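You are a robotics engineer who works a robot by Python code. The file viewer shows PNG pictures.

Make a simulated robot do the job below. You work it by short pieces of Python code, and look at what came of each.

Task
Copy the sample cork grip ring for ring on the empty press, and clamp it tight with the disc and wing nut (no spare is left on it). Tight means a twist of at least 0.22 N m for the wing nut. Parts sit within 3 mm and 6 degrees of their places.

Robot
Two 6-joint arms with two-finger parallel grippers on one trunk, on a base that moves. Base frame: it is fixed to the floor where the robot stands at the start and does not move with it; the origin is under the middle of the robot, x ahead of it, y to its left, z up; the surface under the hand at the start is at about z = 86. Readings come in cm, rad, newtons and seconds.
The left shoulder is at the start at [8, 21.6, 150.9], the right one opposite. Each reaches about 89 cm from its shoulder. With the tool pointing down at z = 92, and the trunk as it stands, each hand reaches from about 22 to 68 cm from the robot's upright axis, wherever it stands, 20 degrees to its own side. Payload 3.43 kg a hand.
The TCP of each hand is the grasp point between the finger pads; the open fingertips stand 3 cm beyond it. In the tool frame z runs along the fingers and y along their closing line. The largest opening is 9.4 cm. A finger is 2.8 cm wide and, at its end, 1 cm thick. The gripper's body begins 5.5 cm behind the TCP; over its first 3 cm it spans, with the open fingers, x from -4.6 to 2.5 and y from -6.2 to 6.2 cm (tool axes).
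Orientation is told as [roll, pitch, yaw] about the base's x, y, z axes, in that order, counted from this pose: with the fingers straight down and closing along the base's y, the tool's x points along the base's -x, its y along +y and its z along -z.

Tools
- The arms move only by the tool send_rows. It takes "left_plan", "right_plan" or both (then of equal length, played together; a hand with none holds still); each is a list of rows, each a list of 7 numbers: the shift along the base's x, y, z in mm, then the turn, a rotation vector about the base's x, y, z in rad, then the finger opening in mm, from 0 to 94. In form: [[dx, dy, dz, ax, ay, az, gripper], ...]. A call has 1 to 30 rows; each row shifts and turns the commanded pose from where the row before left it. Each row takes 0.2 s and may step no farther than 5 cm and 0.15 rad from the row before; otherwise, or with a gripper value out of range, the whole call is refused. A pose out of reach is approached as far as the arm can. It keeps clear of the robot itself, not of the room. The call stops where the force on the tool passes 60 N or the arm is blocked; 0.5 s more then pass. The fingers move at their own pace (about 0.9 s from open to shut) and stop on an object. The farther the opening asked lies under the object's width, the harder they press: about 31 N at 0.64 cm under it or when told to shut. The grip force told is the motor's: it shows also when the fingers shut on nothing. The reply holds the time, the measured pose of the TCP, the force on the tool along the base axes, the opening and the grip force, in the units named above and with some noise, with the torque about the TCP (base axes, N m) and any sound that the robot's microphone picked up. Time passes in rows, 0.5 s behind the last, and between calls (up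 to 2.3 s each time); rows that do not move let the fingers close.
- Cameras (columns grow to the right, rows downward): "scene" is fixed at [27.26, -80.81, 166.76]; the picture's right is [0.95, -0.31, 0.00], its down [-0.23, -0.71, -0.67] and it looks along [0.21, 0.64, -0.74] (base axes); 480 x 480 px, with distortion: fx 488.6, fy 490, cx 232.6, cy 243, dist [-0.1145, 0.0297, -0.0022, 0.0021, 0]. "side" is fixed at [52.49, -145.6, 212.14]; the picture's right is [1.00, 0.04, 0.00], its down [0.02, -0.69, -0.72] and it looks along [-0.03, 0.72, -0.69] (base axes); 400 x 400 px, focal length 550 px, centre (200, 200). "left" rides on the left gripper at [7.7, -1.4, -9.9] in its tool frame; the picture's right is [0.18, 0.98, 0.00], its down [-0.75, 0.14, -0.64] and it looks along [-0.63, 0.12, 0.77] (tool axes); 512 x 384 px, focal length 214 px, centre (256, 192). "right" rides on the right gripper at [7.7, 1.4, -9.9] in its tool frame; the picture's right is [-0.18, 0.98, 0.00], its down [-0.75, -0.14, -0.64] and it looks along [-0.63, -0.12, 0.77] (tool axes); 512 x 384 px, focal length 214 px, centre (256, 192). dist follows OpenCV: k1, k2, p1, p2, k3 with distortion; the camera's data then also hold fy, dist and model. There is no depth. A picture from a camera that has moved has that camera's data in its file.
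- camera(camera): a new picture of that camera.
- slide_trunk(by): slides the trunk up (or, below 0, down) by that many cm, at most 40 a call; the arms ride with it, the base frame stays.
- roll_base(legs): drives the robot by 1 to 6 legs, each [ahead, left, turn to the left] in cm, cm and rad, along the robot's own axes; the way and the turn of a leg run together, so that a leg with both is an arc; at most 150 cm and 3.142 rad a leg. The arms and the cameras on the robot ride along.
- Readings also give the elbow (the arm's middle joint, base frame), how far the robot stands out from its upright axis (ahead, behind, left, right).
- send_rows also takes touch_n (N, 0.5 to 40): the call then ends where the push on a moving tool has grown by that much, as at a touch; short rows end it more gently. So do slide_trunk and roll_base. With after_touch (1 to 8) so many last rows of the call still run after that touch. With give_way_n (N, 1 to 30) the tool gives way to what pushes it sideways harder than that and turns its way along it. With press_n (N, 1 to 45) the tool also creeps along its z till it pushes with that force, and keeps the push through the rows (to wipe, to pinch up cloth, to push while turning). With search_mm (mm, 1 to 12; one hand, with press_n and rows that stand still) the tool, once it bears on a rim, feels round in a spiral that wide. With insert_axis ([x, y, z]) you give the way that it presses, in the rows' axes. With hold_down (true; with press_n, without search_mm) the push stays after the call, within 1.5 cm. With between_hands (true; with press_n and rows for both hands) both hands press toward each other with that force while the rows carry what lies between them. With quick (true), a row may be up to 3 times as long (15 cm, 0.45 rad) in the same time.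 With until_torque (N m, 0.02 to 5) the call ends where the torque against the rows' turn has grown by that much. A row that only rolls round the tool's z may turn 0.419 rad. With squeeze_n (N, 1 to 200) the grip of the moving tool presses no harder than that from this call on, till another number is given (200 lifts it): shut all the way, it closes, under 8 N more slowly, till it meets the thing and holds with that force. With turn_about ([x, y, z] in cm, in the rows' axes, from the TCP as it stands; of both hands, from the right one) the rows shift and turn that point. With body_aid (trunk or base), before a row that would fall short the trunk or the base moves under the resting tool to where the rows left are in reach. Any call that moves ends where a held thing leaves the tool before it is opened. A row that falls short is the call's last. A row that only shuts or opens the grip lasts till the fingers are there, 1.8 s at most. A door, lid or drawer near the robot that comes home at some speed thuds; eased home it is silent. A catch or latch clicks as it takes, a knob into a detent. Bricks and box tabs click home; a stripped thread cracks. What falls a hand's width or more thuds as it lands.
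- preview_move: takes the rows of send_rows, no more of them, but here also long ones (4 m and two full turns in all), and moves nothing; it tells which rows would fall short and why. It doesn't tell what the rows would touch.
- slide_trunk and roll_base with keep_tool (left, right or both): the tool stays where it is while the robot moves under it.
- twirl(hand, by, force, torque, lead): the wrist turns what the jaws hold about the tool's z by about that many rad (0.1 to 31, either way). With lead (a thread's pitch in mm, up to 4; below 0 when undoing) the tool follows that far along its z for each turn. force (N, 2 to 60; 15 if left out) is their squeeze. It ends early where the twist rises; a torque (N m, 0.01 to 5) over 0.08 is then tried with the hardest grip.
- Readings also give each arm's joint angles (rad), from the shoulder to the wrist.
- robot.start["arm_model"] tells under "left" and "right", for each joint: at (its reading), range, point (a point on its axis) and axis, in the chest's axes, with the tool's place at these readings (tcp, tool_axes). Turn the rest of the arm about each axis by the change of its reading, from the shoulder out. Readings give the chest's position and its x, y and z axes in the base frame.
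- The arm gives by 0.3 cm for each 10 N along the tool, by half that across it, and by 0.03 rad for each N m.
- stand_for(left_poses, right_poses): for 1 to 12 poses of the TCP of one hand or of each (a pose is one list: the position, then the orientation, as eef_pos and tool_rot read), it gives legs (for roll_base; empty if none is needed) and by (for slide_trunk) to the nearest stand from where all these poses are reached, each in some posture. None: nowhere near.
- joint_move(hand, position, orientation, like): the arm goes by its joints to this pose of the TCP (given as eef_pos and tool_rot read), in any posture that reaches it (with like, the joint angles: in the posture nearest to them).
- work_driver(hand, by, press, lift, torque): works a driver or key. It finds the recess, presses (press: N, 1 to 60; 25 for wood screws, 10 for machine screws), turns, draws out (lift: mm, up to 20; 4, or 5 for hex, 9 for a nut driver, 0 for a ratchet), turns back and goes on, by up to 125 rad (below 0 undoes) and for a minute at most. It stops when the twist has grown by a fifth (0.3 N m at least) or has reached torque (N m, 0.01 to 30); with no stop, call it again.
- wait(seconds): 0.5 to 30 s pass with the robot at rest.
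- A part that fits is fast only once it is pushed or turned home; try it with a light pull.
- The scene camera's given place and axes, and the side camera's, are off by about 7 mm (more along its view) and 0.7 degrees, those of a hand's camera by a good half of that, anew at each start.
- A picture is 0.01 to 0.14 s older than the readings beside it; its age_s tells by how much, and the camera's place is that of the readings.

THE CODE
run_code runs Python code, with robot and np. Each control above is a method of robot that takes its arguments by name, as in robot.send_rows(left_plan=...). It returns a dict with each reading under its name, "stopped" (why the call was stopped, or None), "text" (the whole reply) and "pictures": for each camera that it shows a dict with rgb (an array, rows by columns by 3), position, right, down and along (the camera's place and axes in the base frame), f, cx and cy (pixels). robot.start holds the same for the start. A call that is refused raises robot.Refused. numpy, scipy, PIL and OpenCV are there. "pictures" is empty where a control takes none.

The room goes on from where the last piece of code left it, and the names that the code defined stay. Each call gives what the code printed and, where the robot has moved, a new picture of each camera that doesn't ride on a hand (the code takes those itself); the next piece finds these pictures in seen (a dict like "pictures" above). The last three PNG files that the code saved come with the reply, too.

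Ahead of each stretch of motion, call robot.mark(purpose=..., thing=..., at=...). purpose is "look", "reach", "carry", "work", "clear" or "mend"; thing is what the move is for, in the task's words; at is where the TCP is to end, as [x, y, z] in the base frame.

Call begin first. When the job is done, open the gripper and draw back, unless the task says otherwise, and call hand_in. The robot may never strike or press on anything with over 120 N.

Request:
begin()

```text
The code runs in /workdir/runs/start0.
time: 0.0
left_eef_pos: [63.64, -3.55, 120.94]
left_tool_rot: [0.0, 0.0, 0.002]
left_force: [-0.4, -0.2, 0.3]
left_torque: [0.0, -0.02, -0.04]
left_grip_width: 9.41
left_gripper_force: 0.0
left_joint angles: [-0.426, 0.904, 0.0, 1.107, 0.0, -2.011, 0.426]
left_elbow: [36.07, 8.96, 131.69]
right_eef_pos: [38.31, -43.89, 99.98]
right_tool_rot: [0.0, 0.0, -0.001]
right_force: [0.1, 0.0, 0.0]
right_torque: [0.01, -0.03, 0.03]
right_grip_width: 9.4
right_gripper_force: 0.0
right_joint angles: [0.635, 0.068, 0.0, 1.794, 0.0, -1.861, -0.635]
right_elbow: [12.97, -25.14, 115.1]
trunk travel left (down, up): [-84.0, 0.0]
robot x, y, heading: [0.01, -0.09, 0.003]
stands out: [68.9, 33.2, 30.8, 50.1]
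chest position: [-0.0, 0.02, 150.87]
chest axes: [[1.0, 0.0, -0.0002], [0.0, 1.0, 0.0001], [0.0002, -0.0001, 1.0]]
at 0 s; pictures: scene, side
```

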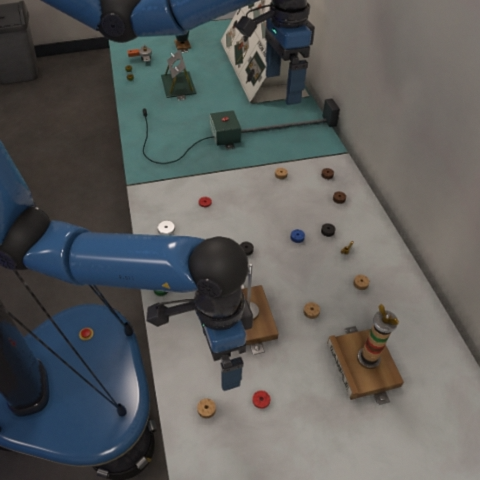

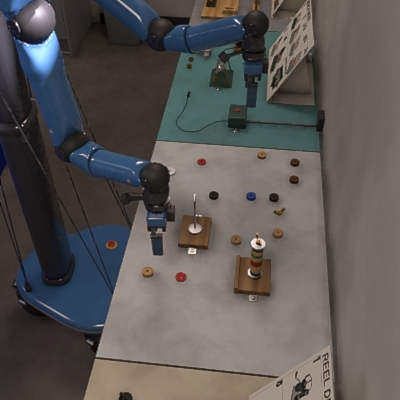

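```python
from PIL import Image
import cv2, json
print(robot.start.keys())
for k,v in robot.start['pictures'].items():
    print(k,{a:(b if a!='rgb' else b.shape) for a,b in v.items()})
print(robot.start['arm_model'])
def save(p,name,crop=None,s=2):
    im=Image.fromarray(p['rgb'] if isinstance(p,dict) else p)
    if crop: im=im.crop(crop)
    im=im.resize((int(im.width*s),int(im.height*s)),Image.BICUBIC); im.save(name)
R0=robot.camera(camera='right'); L0=robot.camera(camera='left')
print(R0['text'])
save(R0['pictures']['right'],'r.png'); save(L0['pictures']['left'],'l.png')
save(robot.start['pictures']['scene'],'s.png',(120,140,440,440),3.5)
```

```text
dict_keys(['stopped', 'text', 'time', 'left_eef_pos', 'left_tool_rot', 'left_force', 'left_torque', 'left_grip_width', 'left_gripper_force', 'left_joint angles', 'left_elbow', 'right_eef_pos', 'right_tool_rot', 'right_force', 'right_torque', 'right_grip_width', 'right_gripper_force', 'right_joint angles', 'right_elbow', 'trunk travel left (down, up)', 'robot x, y, heading', 'stands out', 'chest position', 'chest axes', 'pictures', 'arm_model'])
scene {'position': array([ 27.26, -80.81, 166.76]), 'right': array([ 0.9515, -0.3077,  0.    ]), 'down': array([-0.2287, -0.7071, -0.6691]), 'along': array([ 0.2059,  0.6366, -0.7432]), 'f': 488.6, 'cx': 232.6, 'cy': 243.0, 'fy': 490.0, 'dist': array([-0.1145,  0.0297, -0.0022,  0.0021,  0.    ]), 'model': 'radial', 'age_s': 0.076, 'rgb': (480, 480, 3)}
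right {'position': array([ 30.61, -42.36, 109.91]), 'right': array([0.1842, 0.9829, 0.0017]), 'down': array([ 0.7532, -0.1423,  0.6421]), 'along': array([ 0.6313, -0.117 , -0.7665]), 'f': 214.5, 'cx': 256.0, 'cy': 192.0, 'age_s': 0.035, 'rgb': (384, 512, 3)}
left {'position': array([ 55.84,  -5.03, 130.95]), 'right': array([-1.847e-01,  9.828e-01,  9.000e-04]), 'down': array([0.7532, 0.1409, 0.6426]), 'along': array([ 0.6313,  0.1194, -0.7662]), 'f': 214.5, 'cx': 256.0, 'cy': 192.0, 'age_s': 0.043, 'rgb': (384, 512, 3)}
side {'position': array([  52.49, -145.6 ,  212.14]), 'right': array([0.9994, 0.0353, 0.    ]), 'down': array([ 0.0245, -0.693 , -0.7206]), 'along': array([-0.0255,  0.7201, -0.6934]), 'f': 549.5, 'cx': 200.0, 'cy': 200.0, 'age_s': 0.055, 'rgb': (400, 400, 3)}
{'left': {'at': [-0.42516, 0.90408, 0.0, 1.10654, 0.0, -2.0101, 0.42621], 'range': [[-1.8675, 1.8675], [-1.15192, 2.16421], [0.0, 0.0], [0.03491, 2.56563], [-2.86234, 2.86234], [-2.00713, 2.00713], [-3.00197, 3.00197]], 'point': [[7.96, 21.58, 10.21], [7.96, 21.58, 0.02], [15.75, 18.05, -6.7], [36.0, 8.88, -19.48], [45.81, 4.44, -18.49], [63.61, -3.62, -9.29], [63.61, -3.62, -16.29]], 'axis': [[-0.0002, 0.0001, 1.0], [-0.4125, -0.9109, 0.0], [0.0, 0.0, 0.0], [-0.4125, -0.9109, 0.0], [-0.8241, 0.3732, -0.4261], [-0.4125, -0.9109, 0.0001], [-0.0008, 0.0004, 1.0]], 'slides': [False, False, False, False, False, False, False], 'tcp': [63.62, -3.63, -29.79], 'tool_axes': [[-1.0, -0.001, -0.0008], [-0.001, 1.0, -0.0004], [0.0008, -0.0004, -1.0]]}, 'right': {'at': [0.63478, 0.06754, 0.0, 1.7935, -0.00017, -1.86122, -0.63478], 'range': [[-1.8675, 1.8675], [-1.15192, 2.16421], [0.0, 0.0], [0.03491, 2.56563], [-2.86234, 2.86234], [-2.00713, 2.00713], [-3.00197, 3.00197]], 'point': [[7.96, -21.55, 10.21], [7.96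, -21.55, 0.03], [8.56, -21.98, -10.82], [12.91, -25.19, -35.89], [21.61, -31.59, -36.52], [38.26, -43.86, -30.33], [38.26, -43.86, -37.33]], 'axis': [[0.0002, -0.0001, -1.0], [-0.593, -0.8052, -0.0001], [0.0, 0.0, 0.0], [-0.593, -0.8052, -0.0001], [0.7714, -0.5682, 0.2864], [-0.5931, -0.8052, 0.0], [0.0001, -0.0001, -1.0]], 'slides': [False, False, False, False, False, False, False], 'tcp': [38.27, -43.86, -50.83], 'tool_axes': [[-1.0, 0.0, -0.0001], [0.0, 1.0, -0.0001], [0.0001, -0.0001, -1.0]]}}
taken
at 0 s; pictures: r.png, l.png, s.png
```

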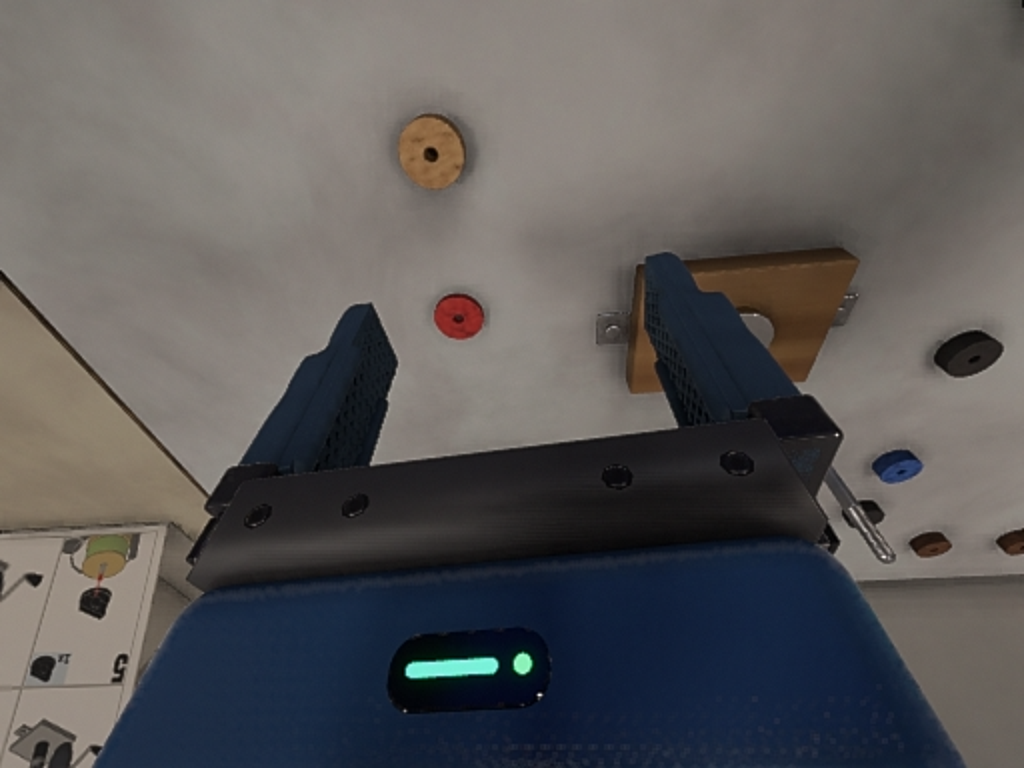

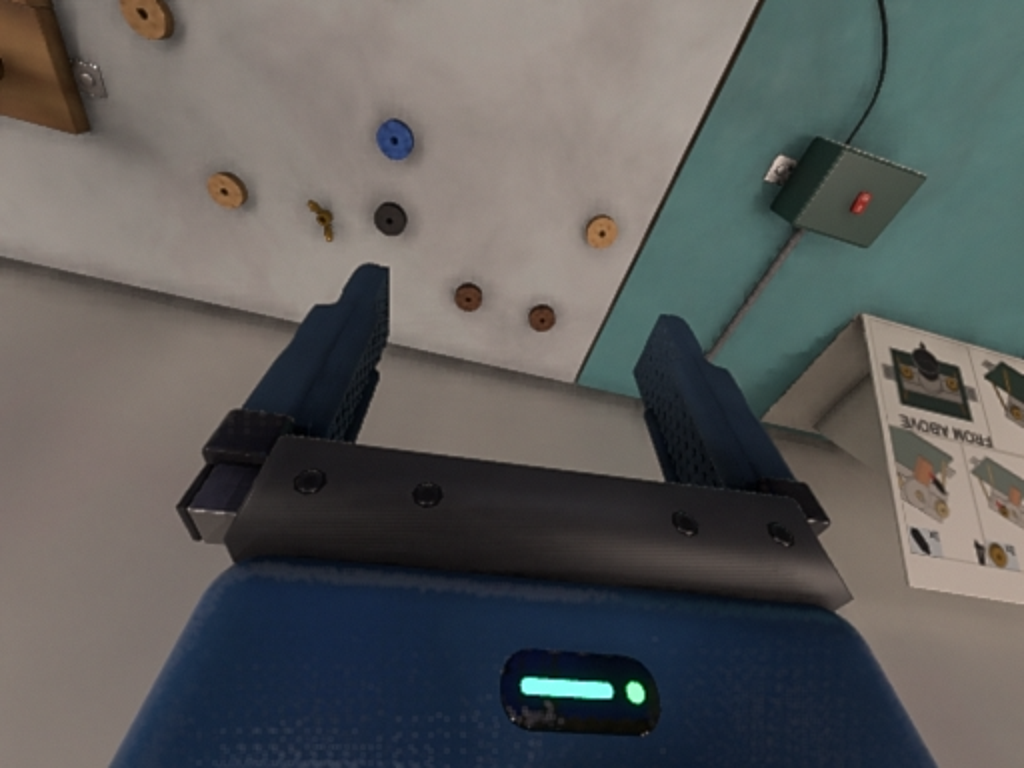

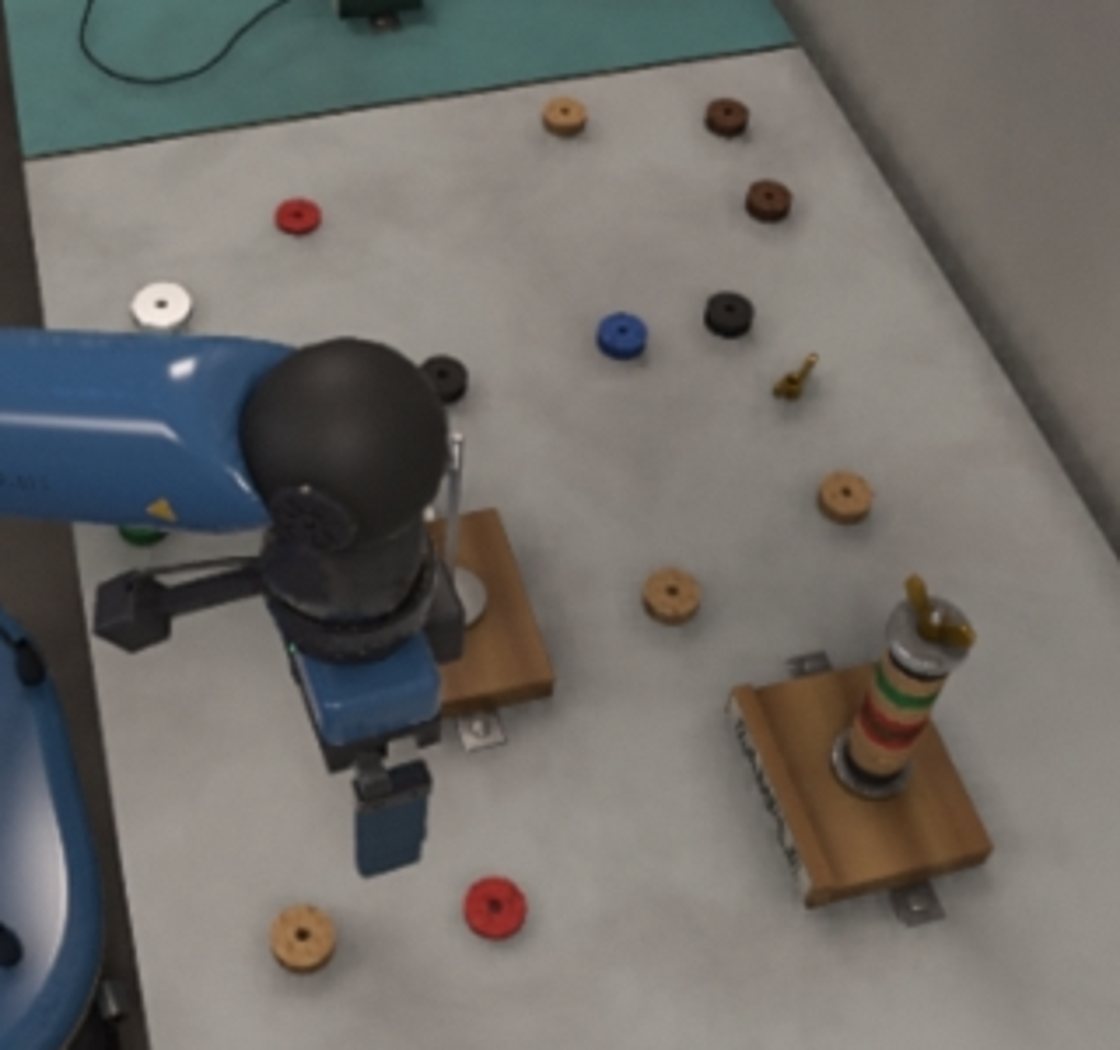

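```python
def avg(cam,n=8):
    ims=[];p=None
    for i in range(n):
        p=robot.camera(camera=cam)['pictures'][cam]; ims.append(p['rgb'].astype(float))
    p=dict(p); p['rgb']=np.clip(np.mean(ims,0),0,255).astype(np.uint8); p['f32']=np.mean(ims,0)
    return p
S0=avg('scene',12); D0=avg('side',12)
save(S0,'a.png',(335,295,415,395),10)
save(D0,'b.png',(225,222,285,305),12)
save(D0,'c.png',(130,140,320,310),5.5)
```

```text
at 0 s; pictures: a.png, b.png, c.png
```

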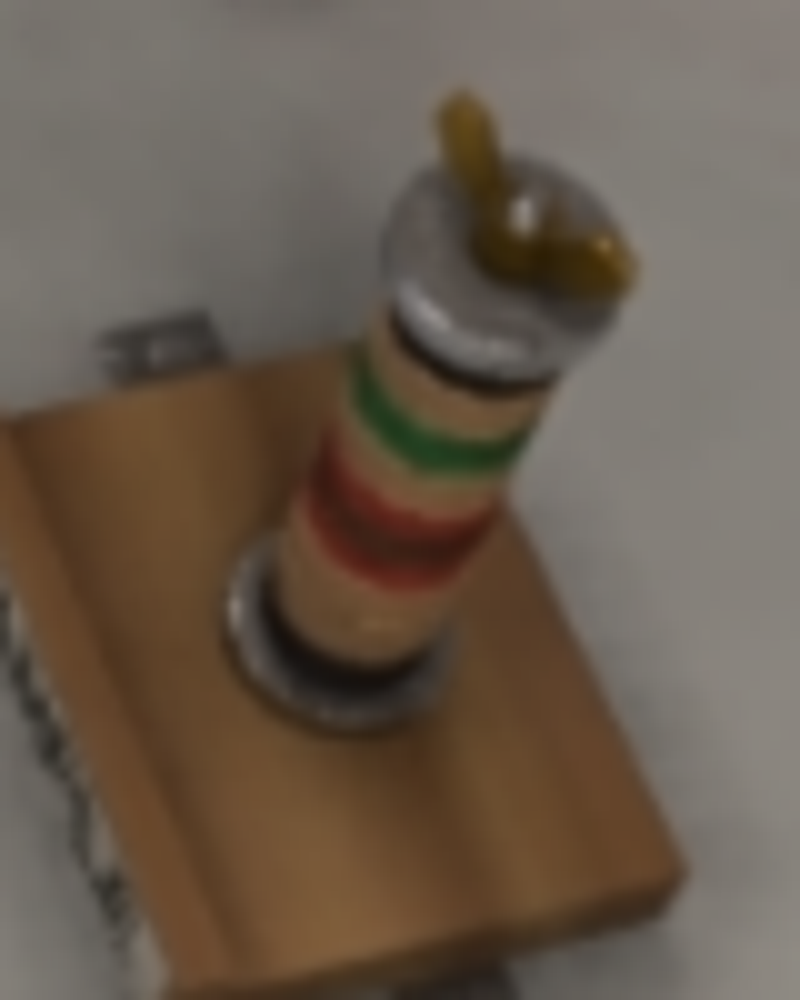

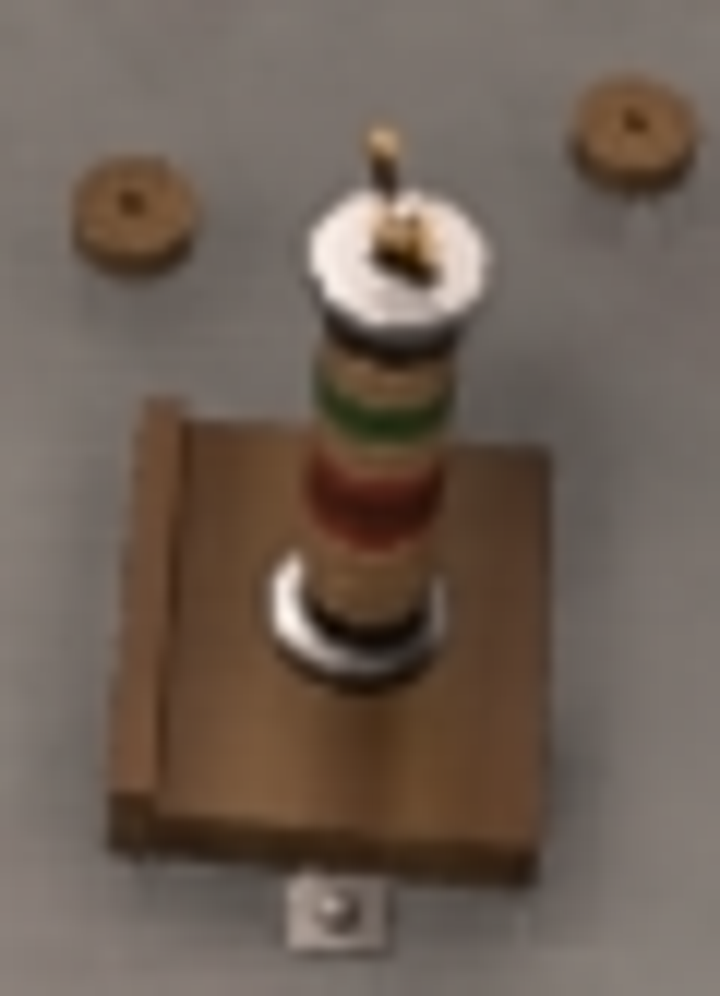

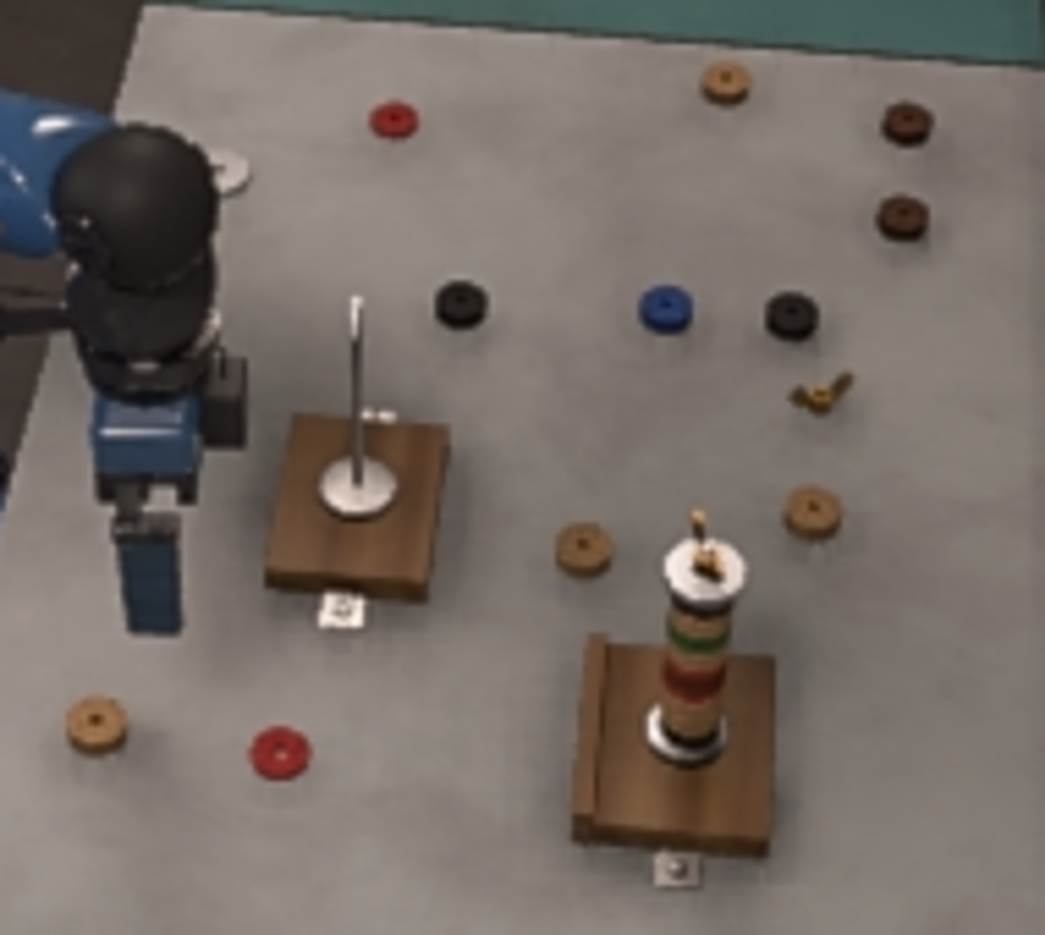

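```python
from scipy.spatial.transform import Rotation as Rot
from scipy.optimize import least_squares
def proj(p,X):
    X=np.atleast_2d(np.array(X,float)); d=X-p['position']
    x=d@p['right']/(d@p['along']); y=d@p['down']/(d@p['along'])
    if p.get('dist') is not None:
        k1,k2,p1,p2,k3=p['dist']; r2=x*x+y*y; c=1+k1*r2+k2*r2*r2+k3*r2**3
        x,y=x*c+2*p1*x*y+p2*(r2+2*x*x), y*c+p1*(r2+2*y*y)+2*p2*x*y
    return np.stack([p['f']*x+p['cx'],p.get('fy',p['f'])*y+p['cy']],1)
def ray(p,uv):
    K=np.array([[p['f'],0,p['cx']],[0,p.get('fy',p['f']),p['cy']],[0,0,1]])
    dist=p.get('dist'); 
    x,y=cv2.undistortPoints(np.array([[uv]],float),K,None if dist is None else np.array(dist))[0,0]
    d=x*p['right']+y*p['down']+p['along']; return d/np.linalg.norm(d)
def onz(p,uv,z):
    d=ray(p,uv); return p['position']+d*(z-p['position'][2])/d[2]
def tri(obs):
    A=np.zeros((3,3));b=np.zeros(3)
    for p,uv in obs:
        d=ray(p,uv);M=np.eye(3)-np.outer(d,d);A+=M;b+=M@p['position']
    return np.linalg.solve(A,b)
RA=avg('right',8); LA=avg('left',8)
def sc(u,v): return (120+u/3.5-0.5,140+v/3.5-0.5)
def sd(u,v): return (130+u/5.5-0.5,140+v/5.5-0.5)
def hh(u,v): return (u/2-0.5,v/2-0.5)
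obs={
'corkA':dict(s=sc(302,934),d=sd(96,719),r=hh(431,155)),
'redA':dict(s=sc(494,905),d=sd(280,750),r=hh(459,319)),
'corkB':dict(s=sc(672,590),d=sd(583,544),l=hh(143,14)),
'corkC':dict(s=sc(846,492),d=sd(813,507),l=hh(224,191)),
'corkD':dict(s=sc(565,111),d=sd(726,77),l=hh(602,233)),
'blackA':dict(s=sc(443,374),d=sd(461,299),r=hh(975,358)),
'blackB':dict(s=sc(729,309),d=sd(792,311),l=hh(389,221)),
'blue':dict(s=sc(622,331),d=sd(666,304),l=hh(394,141),r=hh(901,469)),
'brownA':dict(s=sc(769,195),d=sd(903,213),l=hh(467,298),r=hh(934,547)),
'brownB':dict(s=sc(727,112),d=sd(907,118),l=hh(541,319)),
'redB':dict(s=sc(298,214),d=sd(394,117)),
'rodtip':dict(s=sc(458,437),d=sd(357,299),r=hh(889,558)),
'nut':dict(s=sc(791,384),d=sd(821,393),l=hh(324,217)),
'screw1':dict(s=sc(481,727),d=sd(342,608),r=hh(613,331)),
'stip':dict(s=(335+52.3-.5,295+21.2-.5),d=(225+400/12-.5,222+225/12-.5)),
}
C=dict(s=S0,d=D0,r=RA,l=LA)
for k,o in obs.items():
    X=tri([(C[c],uv) for c,uv in o.items()])
    print(k,X.round(2),{c:(proj(C[c],X)[0]-uv).round(1).tolist() for c,uv in o.items()})
print(onz(S0,sc(161,303),87),onz(S0,sc(143,527),87))
```

```text
corkA [ 33.82 -46.94  88.44] {'s': [2.1, -3.0], 'd': [0.0, 0.7], 'r': [-3.5, -5.9]}
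redA [ 43.17 -48.06  87.61] {'s': [1.5, -2.6], 'd': [-1.0, 0.9], 'r': [-0.8, -0.8]}
corkB [ 59.58 -33.08  87.15] {'s': [2.3, -3.7], 'd': [0.8, 1.8], 'l': [-1.4, -7.4]}
corkC [ 72.26 -29.94  87.31] {'s': [2.2, -3.9], 'd': [0.0, 1.7], 'l': [-0.3, -3.8]}
corkD [69.    6.74 88.23] {'s': [2.4, -3.6], 'd': [0.1, 1.8], 'l': [1.5, -4.3]}
blackA [ 51.98 -15.35  88.27] {'s': [2.2, -0.7], 'd': [-0.8, 3.0], 'r': [11.6, 0.4]}
blackB [ 72.01 -14.32  87.6 ] {'s': [2.4, -3.8], 'd': [0.1, 1.6], 'l': [0.4, -4.1]}
blue [ 64.85 -14.2   87.08] {'s': [3.5, -1.8], 'd': [1.0, 3.3], 'l': [-0.7, -5.4], 'r': [9.3, 0.7]}
brownA [79.44 -5.79 87.29] {'s': [3.3, -1.2], 'd': [0.2, 3.3], 'l': [0.1, -2.7], 'r': [8.9, 2.3]}
brownB [80.04  2.98 88.31] {'s': [2.4, -3.4], 'd': [-0.7, 1.7], 'l': [0.8, -2.3]}
redB [47.4   2.86 87.49] {'s': [0.4, -2.8], 'd': [-0.7, 1.8]}
rodtip [ 46.63 -31.56 103.11] {'s': [1.6, -1.6], 'd': [-0.8, 4.0], 'r': [18.8, 7.6]}
nut [ 73.22 -20.85  87.06] {'s': [2.1, -4.3], 'd': [-0.4, 2.1], 'l': [0.1, -3.1]}
screw1 [ 45.79 -38.81  88.01] {'s': [1.4, -1.7], 'd': [-1.6, 1.4], 'r': [1.6, 1.1]}
stip [ 64.11 -47.26 102.31] {'s': [1.2, -3.8], 'd': [-1.3, 2.0]}
[36.42562503 -2.88889223 87.        ] [ 31.44744105 -20.18333164  87.        ]
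at 0 s; pictures: none, as the robot has not moved
```

```python
from PIL import ImageDraw
def montage(items,name,half=12,s=8,cols=8):
    n=len(items);rows=(n+cols-1)//cols;W=2*half*s
    M=Image.new('RGB',(cols*W,rows*W))
    for i,(lab,p,uv) in enumerate(items):
        src=p['rgb']
        A=np.array([[1/s,0,uv[0]-half+0.5/s],[0,1/s,uv[1]-half+0.5/s]])
        im=cv2.warpAffine(src,A,(W,W),flags=cv2.INTER_CUBIC|cv2.WARP_INVERSE_MAP)
        im=np.clip(255*(im/255.)**0.7,0,255).astype(np.uint8)
        im=Image.fromarray(im);d=ImageDraw.Draw(im);c=W/2-.5
        d.line([c-3,c,c+3,c],fill=(0,255,255));d.line([c,c-3,c,c+3],fill=(0,255,255));d.text((2,2),lab,fill=(255,255,0))
        M.paste(im,((i%cols)*W,(i//cols)*W))
    M.save(name)
items=[(k+' '+c,C[c],uv) for k,o in obs.items() for c,uv in o.items()]
montage(items[:24],'a.png',cols=6); montage(items[24:],'b.png',cols=6)
```

```text
at 0 s; pictures: a.png, b.png
```

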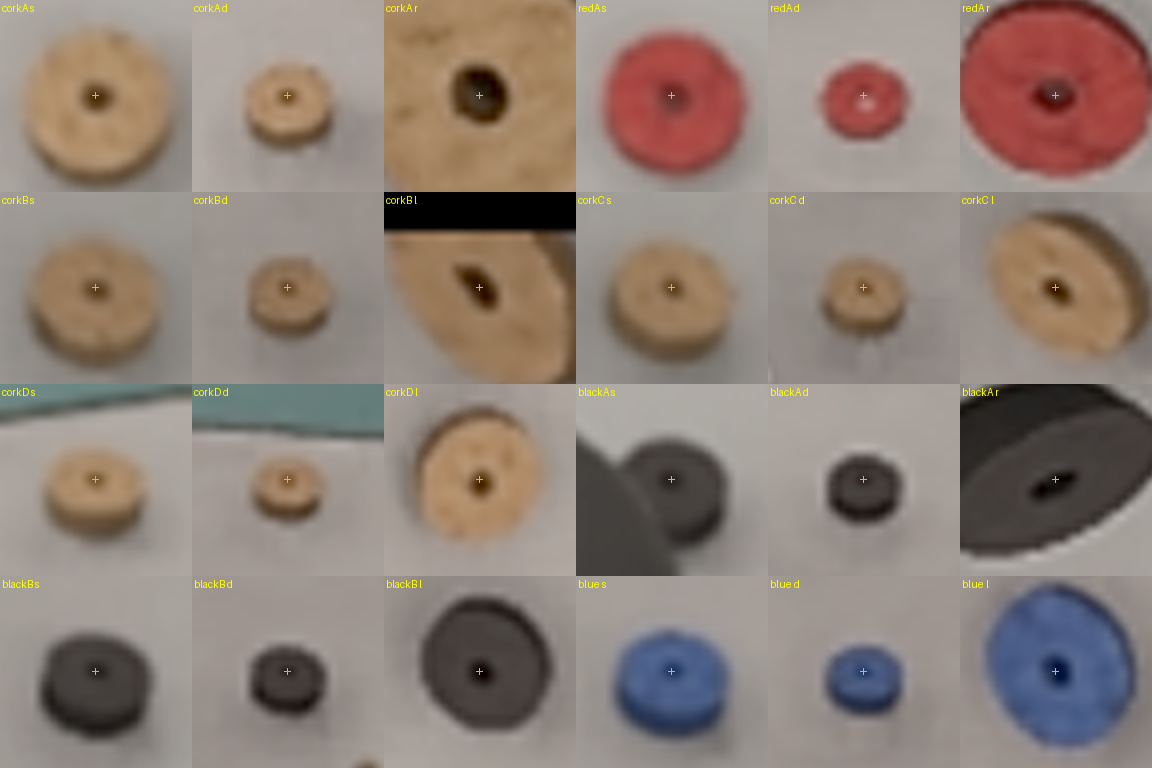

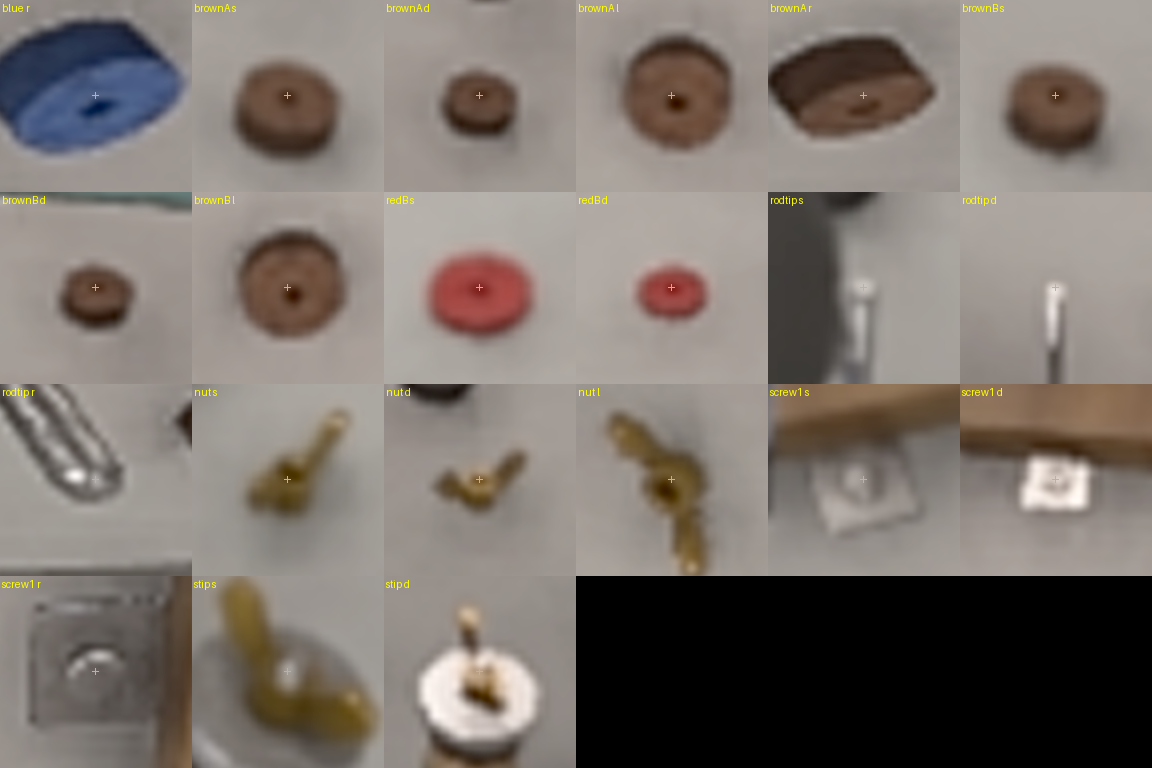

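```python
def adj(k,c,dx,dy): obs[k][c]=(obs[k][c][0]+dx/8,obs[k][c][1]+dy/8)
adj('corkA','s',2,1);adj('corkA','r',1,-1);adj('redA','s',3,3);adj('redA','d',1,2);adj('redA','r',-2,0)
adj('corkB','s',1,1);adj('corkB','l',-2,-1);adj('corkC','s',1,-1);adj('corkC','l',2,3);adj('corkD','l',1,4);adj('blackA','r',-3,5);adj('blackA','s',0,2)
adj('blackB','l',2,1);adj('blackB','s',1,1);adj('blue','l',2,0);adj('blue','r',-1,12);adj('brownA','l',6,6);adj('brownA','r',0,13);adj('brownB','l',5,7);adj('redB','s',0,2)
adj('rodtip','r',-3,0);adj('nut','s',2,-6);adj('nut','l',-5,10);adj('screw1','r',0,3)
R_home=np.array([[-1,0,0],[0,1,0],[0,0,-1.]])
def toolR(rpy): return Rot.from_euler('xyz',rpy).as_matrix()@R_home
def corr(p,th):
    # th: shift in camera axes (cm), rotation in camera axes (rad)
    Rc=np.stack([p['right'],p['down'],p['along']],1)
    U,_,Vt=np.linalg.svd(Rc);Rc=U@Vt
    q=dict(p);q['position']=p['position']+Rc@th[:3];R2=Rc@Rot.from_rotvec(th[3:6]).as_matrix()
    q['right'],q['down'],q['along']=R2.T;return q
names=list(obs)
grp={'thick':['corkA','corkB','corkC','corkD','blackA','blackB','blue','brownA','brownB'],'thin':['redA','redB']}
def res(x):
    th={c:x[6*i:6*i+6] for i,c in enumerate('sdrl')};X=x[24:].reshape(-1,3);r=[]
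    Q={c:corr(C[c],th[c]) for c in 'sdrl'}
    for k,Xi in zip(names,X):
        for c,uv in obs[k].items():
            r+=list((proj(Q[c],Xi)[0]-uv)/(0.25 if k not in('rodtip','nut','stip','screw1') else 0.7))
    for c in 'sd': r+=list(th[c][:3]/[.45,.45,.8])+list(th[c][3:]/0.008)
    for c in 'rl': r+=list(th[c][:3]/.25)+list(th[c][3:]/0.0045)
    for g in grp.values():
        z=np.array([X[names.index(k),2] for k in g]); r+=list((z-z.mean())/0.05)
    return np.array(r)
x0=np.r_[np.zeros(24),np.array([tri([(C[c],uv) for c,uv in obs[k].items()]) for k in names]).ravel()]
sol=least_squares(res,x0);print(sol.cost)
TH={c:sol.x[6*i:6*i+6] for i,c in enumerate('sdrl')}
for c in TH: print(c,TH[c][:3].round(2),np.degrees(TH[c][3:]).round(2))
P={k:X for k,X in zip(names,sol.x[24:].reshape(-1,3))}
Q={c:corr(C[c],TH[c]) for c in 'sdrl'}
sd_=np.sqrt(np.diag(np.linalg.inv(sol.jac.T@sol.jac)))[24:].reshape(-1,3)
for k,s_ in zip(names,sd_): print(k,P[k].round(2),s_.round(2),{c:(proj(Q[c],P[k])[0]-uv).round(1).tolist() for c,uv in obs[k].items()})
print(onz(Q['s'],sc(161,303),87),onz(Q['s'],sc(143,527),87))
```

```text
9.824331182122746
s [ 0.54 -0.4  -0.46] [-0.18  0.51  0.16]
d [-0.05  0.52 -0.03] [-0.36  0.39  0.21]
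r [ 0.22 -0.13 -0.08] [-0.15  0.18 -0.16]
l [-0.12 -0.05 -0.07] [ 0.01 -0.02 -0.03]
corkA [ 34.64 -46.91  86.42] [0.19 0.2  0.25] {'s': [0.0, -0.0], 'd': [0.1, 0.0], 'r': [0.0, -0.0]}
redA [ 44.35 -48.21  85.72] [0.19 0.2  0.26] {'s': [0.1, -0.0], 'd': [-0.1, 0.0], 'r': [0.0, -0.0]}
corkB [ 60.46 -33.86  86.42] [0.21 0.2  0.25] {'s': [-0.0, 0.0], 'd': [0.1, 0.0], 'l': [0.0, -0.1]}
corkC [ 73.36 -30.7   86.43] [0.25 0.21 0.25] {'s': [-0.0, 0.1], 'd': [-0.1, 0.1], 'l': [0.0, 0.1]}
corkD [70.5   7.13 86.42] [0.26 0.3  0.26] {'s': [-0.1, 0.0], 'd': [0.1, 0.0], 'l': [-0.0, 0.0]}
blackA [ 53.44 -14.25  86.41] [0.21 0.23 0.25] {'s': [-0.2, -0.2], 'd': [-0.0, -0.2], 'r': [-0.2, 0.0]}
blackB [ 73.27 -14.77  86.4 ] [0.25 0.23 0.25] {'s': [0.1, -0.1], 'd': [-0.1, 0.0], 'l': [-0.0, -0.0]}
blue [ 65.78 -14.36  86.39] [0.23 0.22 0.25] {'s': [0.1, -0.0], 'd': [0.0, -0.0], 'l': [-0.1, -0.1], 'r': [0.1, -0.1]}
brownA [80.74 -5.72 86.4 ] [0.28 0.26 0.26] {'s': [0.0, 0.2], 'd': [-0.1, -0.1], 'l': [-0.0, 0.1], 'r': [0.1, 0.0]}
brownB [81.89  3.36 86.42] [0.3  0.29 0.26] {'s': [0.1, 0.0], 'd': [0.0, -0.0], 'l': [0.1, -0.1]}
redB [49.    3.28 85.73] [0.23 0.31 0.27] {'s': [-0.1, 0.1], 'd': [0.1, -0.0]}
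rodtip [ 47.89 -31.16 101.9 ] [0.22 0.21 0.22] {'s': [-0.0, -0.0], 'd': [0.1, 0.9], 'r': [0.1, 0.1]}
nut [ 74.44 -21.55  86.2 ] [0.27 0.24 0.31] {'s': [0.1, -0.2], 'd': [-0.3, 0.2], 'l': [0.0, 0.0]}
screw1 [ 47.2  -38.32  85.72] [0.23 0.21 0.33] {'s': [-0.0, 0.1], 'd': [-0.1, 0.1], 'r': [0.1, 0.1]}
stip [ 65.39 -47.88 101.5 ] [0.29 0.32 0.45] {'s': [0.0, -0.1], 'd': [-0.1, 0.2]}
[37.88003517 -3.2233252  87.        ] [ 32.74872801 -20.49485252  87.        ]
at 0 s; pictures: none, as the robot has not moved
```

```python
def circ(c,r,z,n=72):
    a=np.linspace(0,2*np.pi,n);return np.stack([c[0]+r*np.cos(a),c[1]+r*np.sin(a),np.full(n,z)],1)
def overlay(p,curves,name,crop,s,gam=0.8):
    x0,y0,x1,y1=crop
    A=np.array([[1/s,0,x0+0.5/s-0.5],[0,1/s,y0+0.5/s-0.5]])
    im=cv2.warpAffine(p['rgb'],A,(int((x1-x0)*s),int((y1-y0)*s)),flags=cv2.INTER_CUBIC|cv2.WARP_INVERSE_MAP)
    im=np.clip(255*(im/255.)**gam,0,255).astype(np.uint8)
    for X in curves:
        uv=(proj(p,X)-[x0-0.5,y0-0.5])*s-0.5
        cv2.polylines(im,[np.round(uv*16).astype(np.int32)],False,(0,255,255),1,cv2.LINE_AA,4)
    if name: Image.fromarray(im).save(name)
    return im
cs=[]
for k in grp['thick']+grp['thin']: cs+=[circ(P[k],1.6,P[k][2]),circ(P[k],1.6,85.13),circ(P[k],.35,P[k][2])]
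overlay(Q['r'],cs,'a.png',(180,40,280,180),7)
def unwrap(p,c,r,zs,angs):
    X=np.array([[c[0]+r*np.cos(a),c[1]+r*np.sin(a),z] for z in zs for a in angs])
    uv=proj(p,X).reshape(len(zs),len(angs),2).astype(np.float32)
    return cv2.remap(p['rgb'],uv[...,0],uv[...,1],cv2.INTER_CUBIC)
zs=np.arange(103,85,-0.02);outs=[]
for c in 'sd':
    d=Q[c]['position']-P['stip'];a0=np.arctan2(d[1],d[0])
    im=unwrap(Q[c],P['stip'],1.6,zs,a0+np.linspace(-1.3,1.3,250))
    im=np.clip(255*(im/255.)**.7,0,255).astype(np.uint8).copy()
    for z in range(86,103): 
        y=int((103-z)/0.02);cv2.line(im,(0,y),(15,y),(0,255,255));cv2.putText(im,str(z),(16,y+4),0,0.4,(0,255,255))
    outs.append(im)
Image.fromarray(np.hstack(outs)).save('b.png')
```

```text
at 0 s; pictures: a.png, b.png
```

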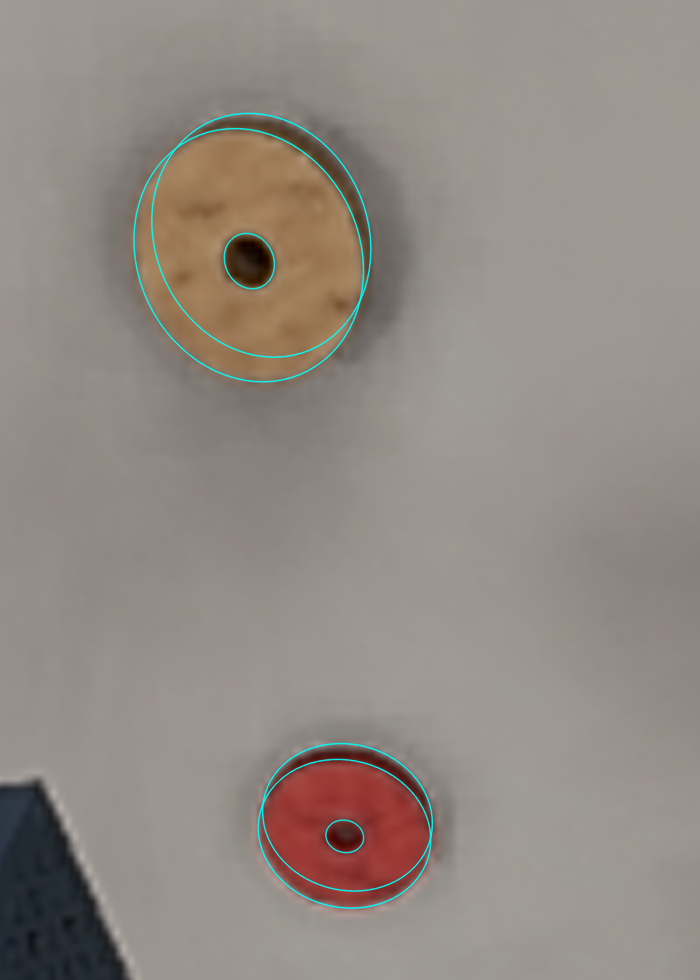

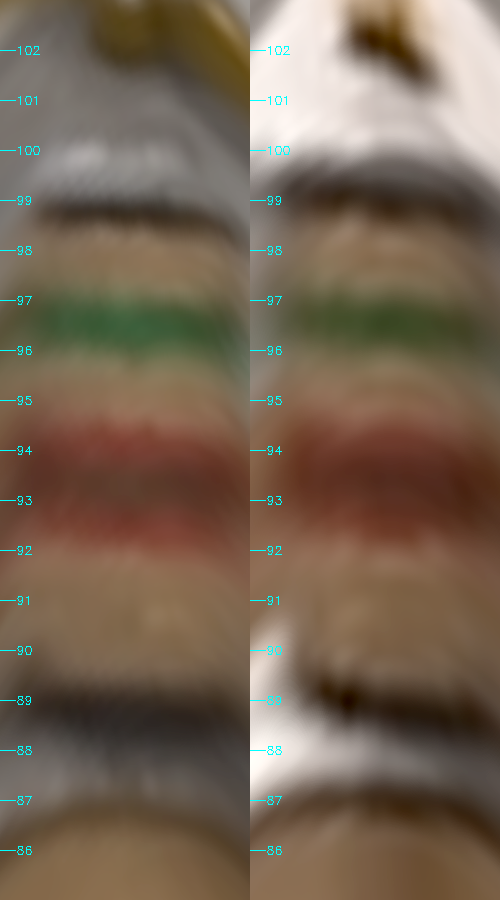

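```python
save(S0,'a.png',(0,150,240,480),3.2); save(D0,'b.png',(0,0,200,400),3)
for uv in [(127,186),(140,290),(169,478),(347,154),(479,365),(110,45)]: print('s',uv,onz(Q['s'],uv,85.1).round(1))
for uv in [(156,141),(97,356),(320,152),(330,388)]: print('d',uv,onz(Q['d'],uv,85.1).round(1))
poses=[[*P[k][:2],88.3,0,0,0] for k in ['corkA','corkB','corkC','corkD','blackA','blackB','brownA','redA','redB','nut']]+[[32.7,-20.5,88.3,0,0,0],[47.9,-31.2,106.5,0,0,0]]
try: print(robot.stand_for(right_poses=poses))
except Exception as e: print(e)
```

```text
s (127, 186) [32.  15.4 85.1]
s (140, 290) [ 28.8 -17.7  85.1]
s (169, 478) [ 25.5 -56.3  85.1]
s (347, 154) [91.2  9.8 85.1]
s (479, 365) [ 86.1 -55.5  85.1]
s (110, 45) [39.1 94.8 85.1]
d (156, 141) [31.9 14.8 85.1]
d (97, 356) [ 24.4 -74.   85.1]
d (320, 152) [92.  10.2 85.1]
d (330, 388) [ 82.7 -80.9  85.1]
{'stopped': None, 'text': 'legs: None\nby: None', 'legs': None, 'by': None, 'pictures': {}}
at 0 s; pictures: scene, side, a.png, b.png
```

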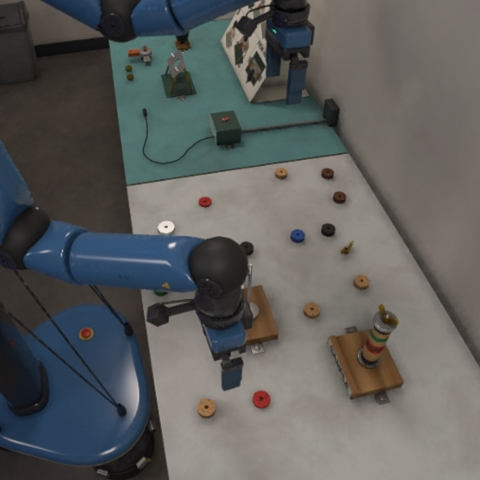

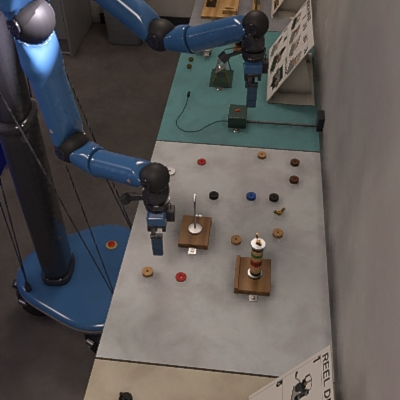

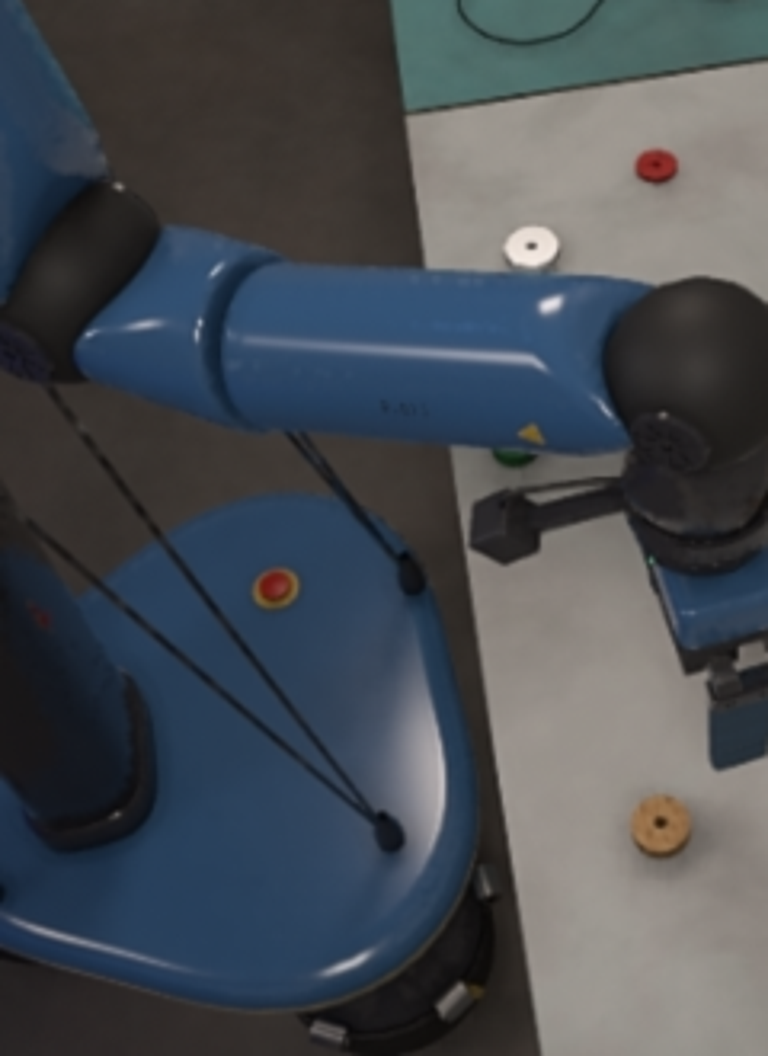

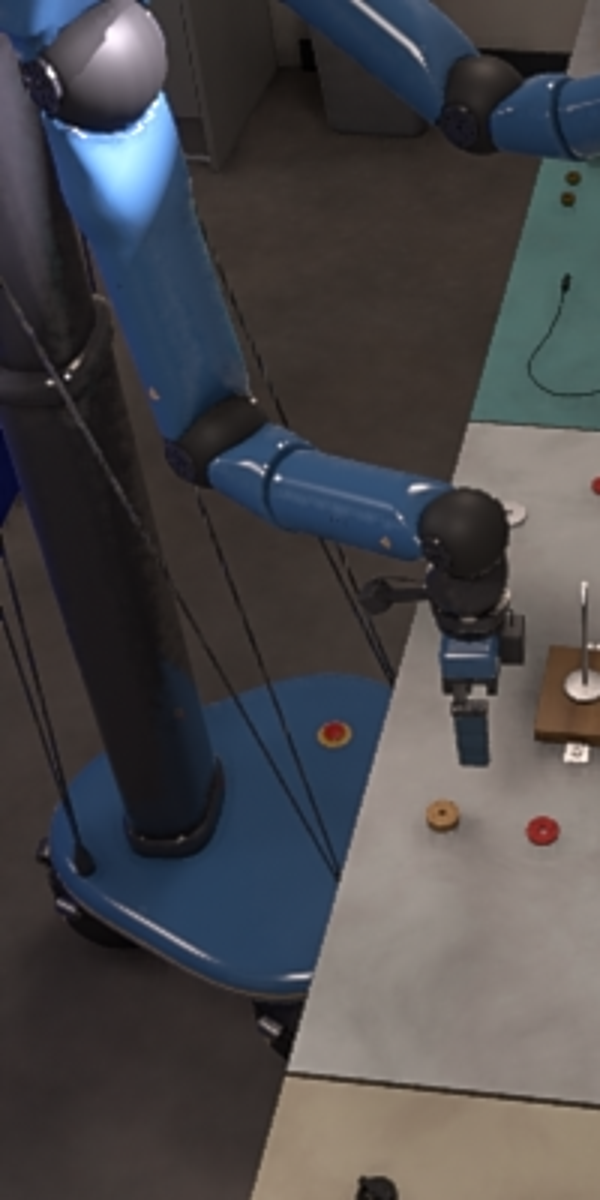

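```python
for z in (15,20,25,30):
    print(z,[onz(Q['s'],(u/3.2,150+v/3.2),z)[:2].round(1).tolist() for u,v in [(476,800),(435,600),(290,495),(270,1005),(388,840),(412,585),(275,588)]])
print('estop',tri([(Q['s'],(275/3.2-.5,150+588/3.2-.5)),(Q['d'],(335/3-.5,733/3-.5))]))
print('wheel',[onz(Q['s'],(487/3.2,150+882/3.2),z).round(1) for z in (5,10,14)])
for k in ['corkB','corkC','corkD','blackA','blackB','brownA','brownB','redB','nut']:
    print(k,robot.stand_for(right_poses=[[*P[k][:2],88.3,0,0,0]])['text'].replace('\n',' '),'|',robot.stand_for(left_poses=[[*P[k][:2],88.3,0,0,0]])['text'].replace('\n',' '))
for z in (104,105,106,107):
    print(z,robot.preview_move(right_plan=[[0,0,(z-100)*10,0,0,0,94],[96,127,0,0,0,0,94]])['text'])
```

```text
15 [[23.3, -9.0], [24.0, 15.8], [10.2, 35.1], [-0.2, -23.6], [13.8, -10.5], [21.9, 18.5], [6.8, 22.8]]
20 [[23.5, -11.3], [24.2, 12.6], [10.8, 31.3], [0.7, -25.5], [14.3, -12.9], [22.1, 15.2], [7.5, 19.4]]
25 [[23.6, -13.7], [24.3, 9.4], [11.4, 27.5], [1.6, -27.4], [14.7, -15.2], [22.3, 12.0], [8.2, 16.0]]
30 [[23.8, -16.1], [24.4, 6.2], [12.0, 23.7], [2.5, -29.3], [15.2, -17.5], [22.5, 8.7], [8.9, 12.6]]
estop [ 8.00854046 16.9852075  23.99107633]
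wheel [array([ 22.1, -13.7,   5. ]), array([ 22.3, -15.8,  10. ]), array([ 22.4, -17.4,  14. ])]
corkB legs: [[0.0, 0.0, 0.262]] by: -20.0 | legs: [[15.0, -22.5, 0.0]] by: -20.0
corkC legs: [[7.5, -15.0, 0.0], [0.0, 0.0, 0.524]] by: -20.0 | legs: [[15.0, -30.0, 0.0], [0.0, 0.0, -0.262]] by: -20.0
corkD legs: [[0.0, 0.0, 1.047]] by: -20.0 | legs: [[15.0, -22.5, 0.0]] by: -20.0
blackA legs: [[0.0, 0.0, 0.262]] by: -10.0 | legs: [[7.5, -15.0, 0.0]] by: -10.0
blackB legs: [[7.5, -15.0, 0.0], [0.0, 0.0, 0.524]] by: -20.0 | legs: [[15.0, -30.0, 0.0]] by: -20.0
brownA legs: [[7.5, -15.0, 0.0], [0.0, 0.0, 1.047]] by: -20.0 | legs: [[15.0, -22.5, 0.0], [0.0, 0.0, -0.262]] by: -20.0
brownB legs: [[0.0, 0.0, 1.047]] by: -30.0 | legs: [[15.0, -22.5, 0.0], [0.0, 0.0, -0.262]] by: -20.0
redB legs: [[0.0, 7.5, 0.0]] by: -10.0 | legs: [] by: -10.0
nut legs: [[7.5, -15.0, 0.0], [0.0, 0.0, 0.524]] by: -20.0 | legs: [[15.0, -22.5, 0.0], [0.0, 0.0, -0.262]] by: -20.0
104 every row is in reach
105 every row is in reach
106 right hand would fall short: row 1, 2 (row 1: joint 5 at its end (1 is at the shoulder); short by 1.1 cm and 0.0 rad; no clear posture reaches the last pose from here; it does with the base 0.0 cm ahead and 10.0 to the left; it does with the tool turned by [-0.262, 0.0, 0.0] rad about the base axes; with body_aid the robot looks for a place from which the rows are in reach)
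107 right hand would fall short: row 1, 2 (row 1: joint 5 at its end (1 is at the shoulder); short by 2.2 cm and 0.0 rad; no clear posture reaches the last pose from here; it does with the base 0.0 cm ahead and 10.0 to the left; it does with the tool turned by [-0.262, 0.0, 0.0] rad about the base axes; with body_aid the robot looks for a place from which the rows are in reach)
at 0 s; pictures: scene, side
```

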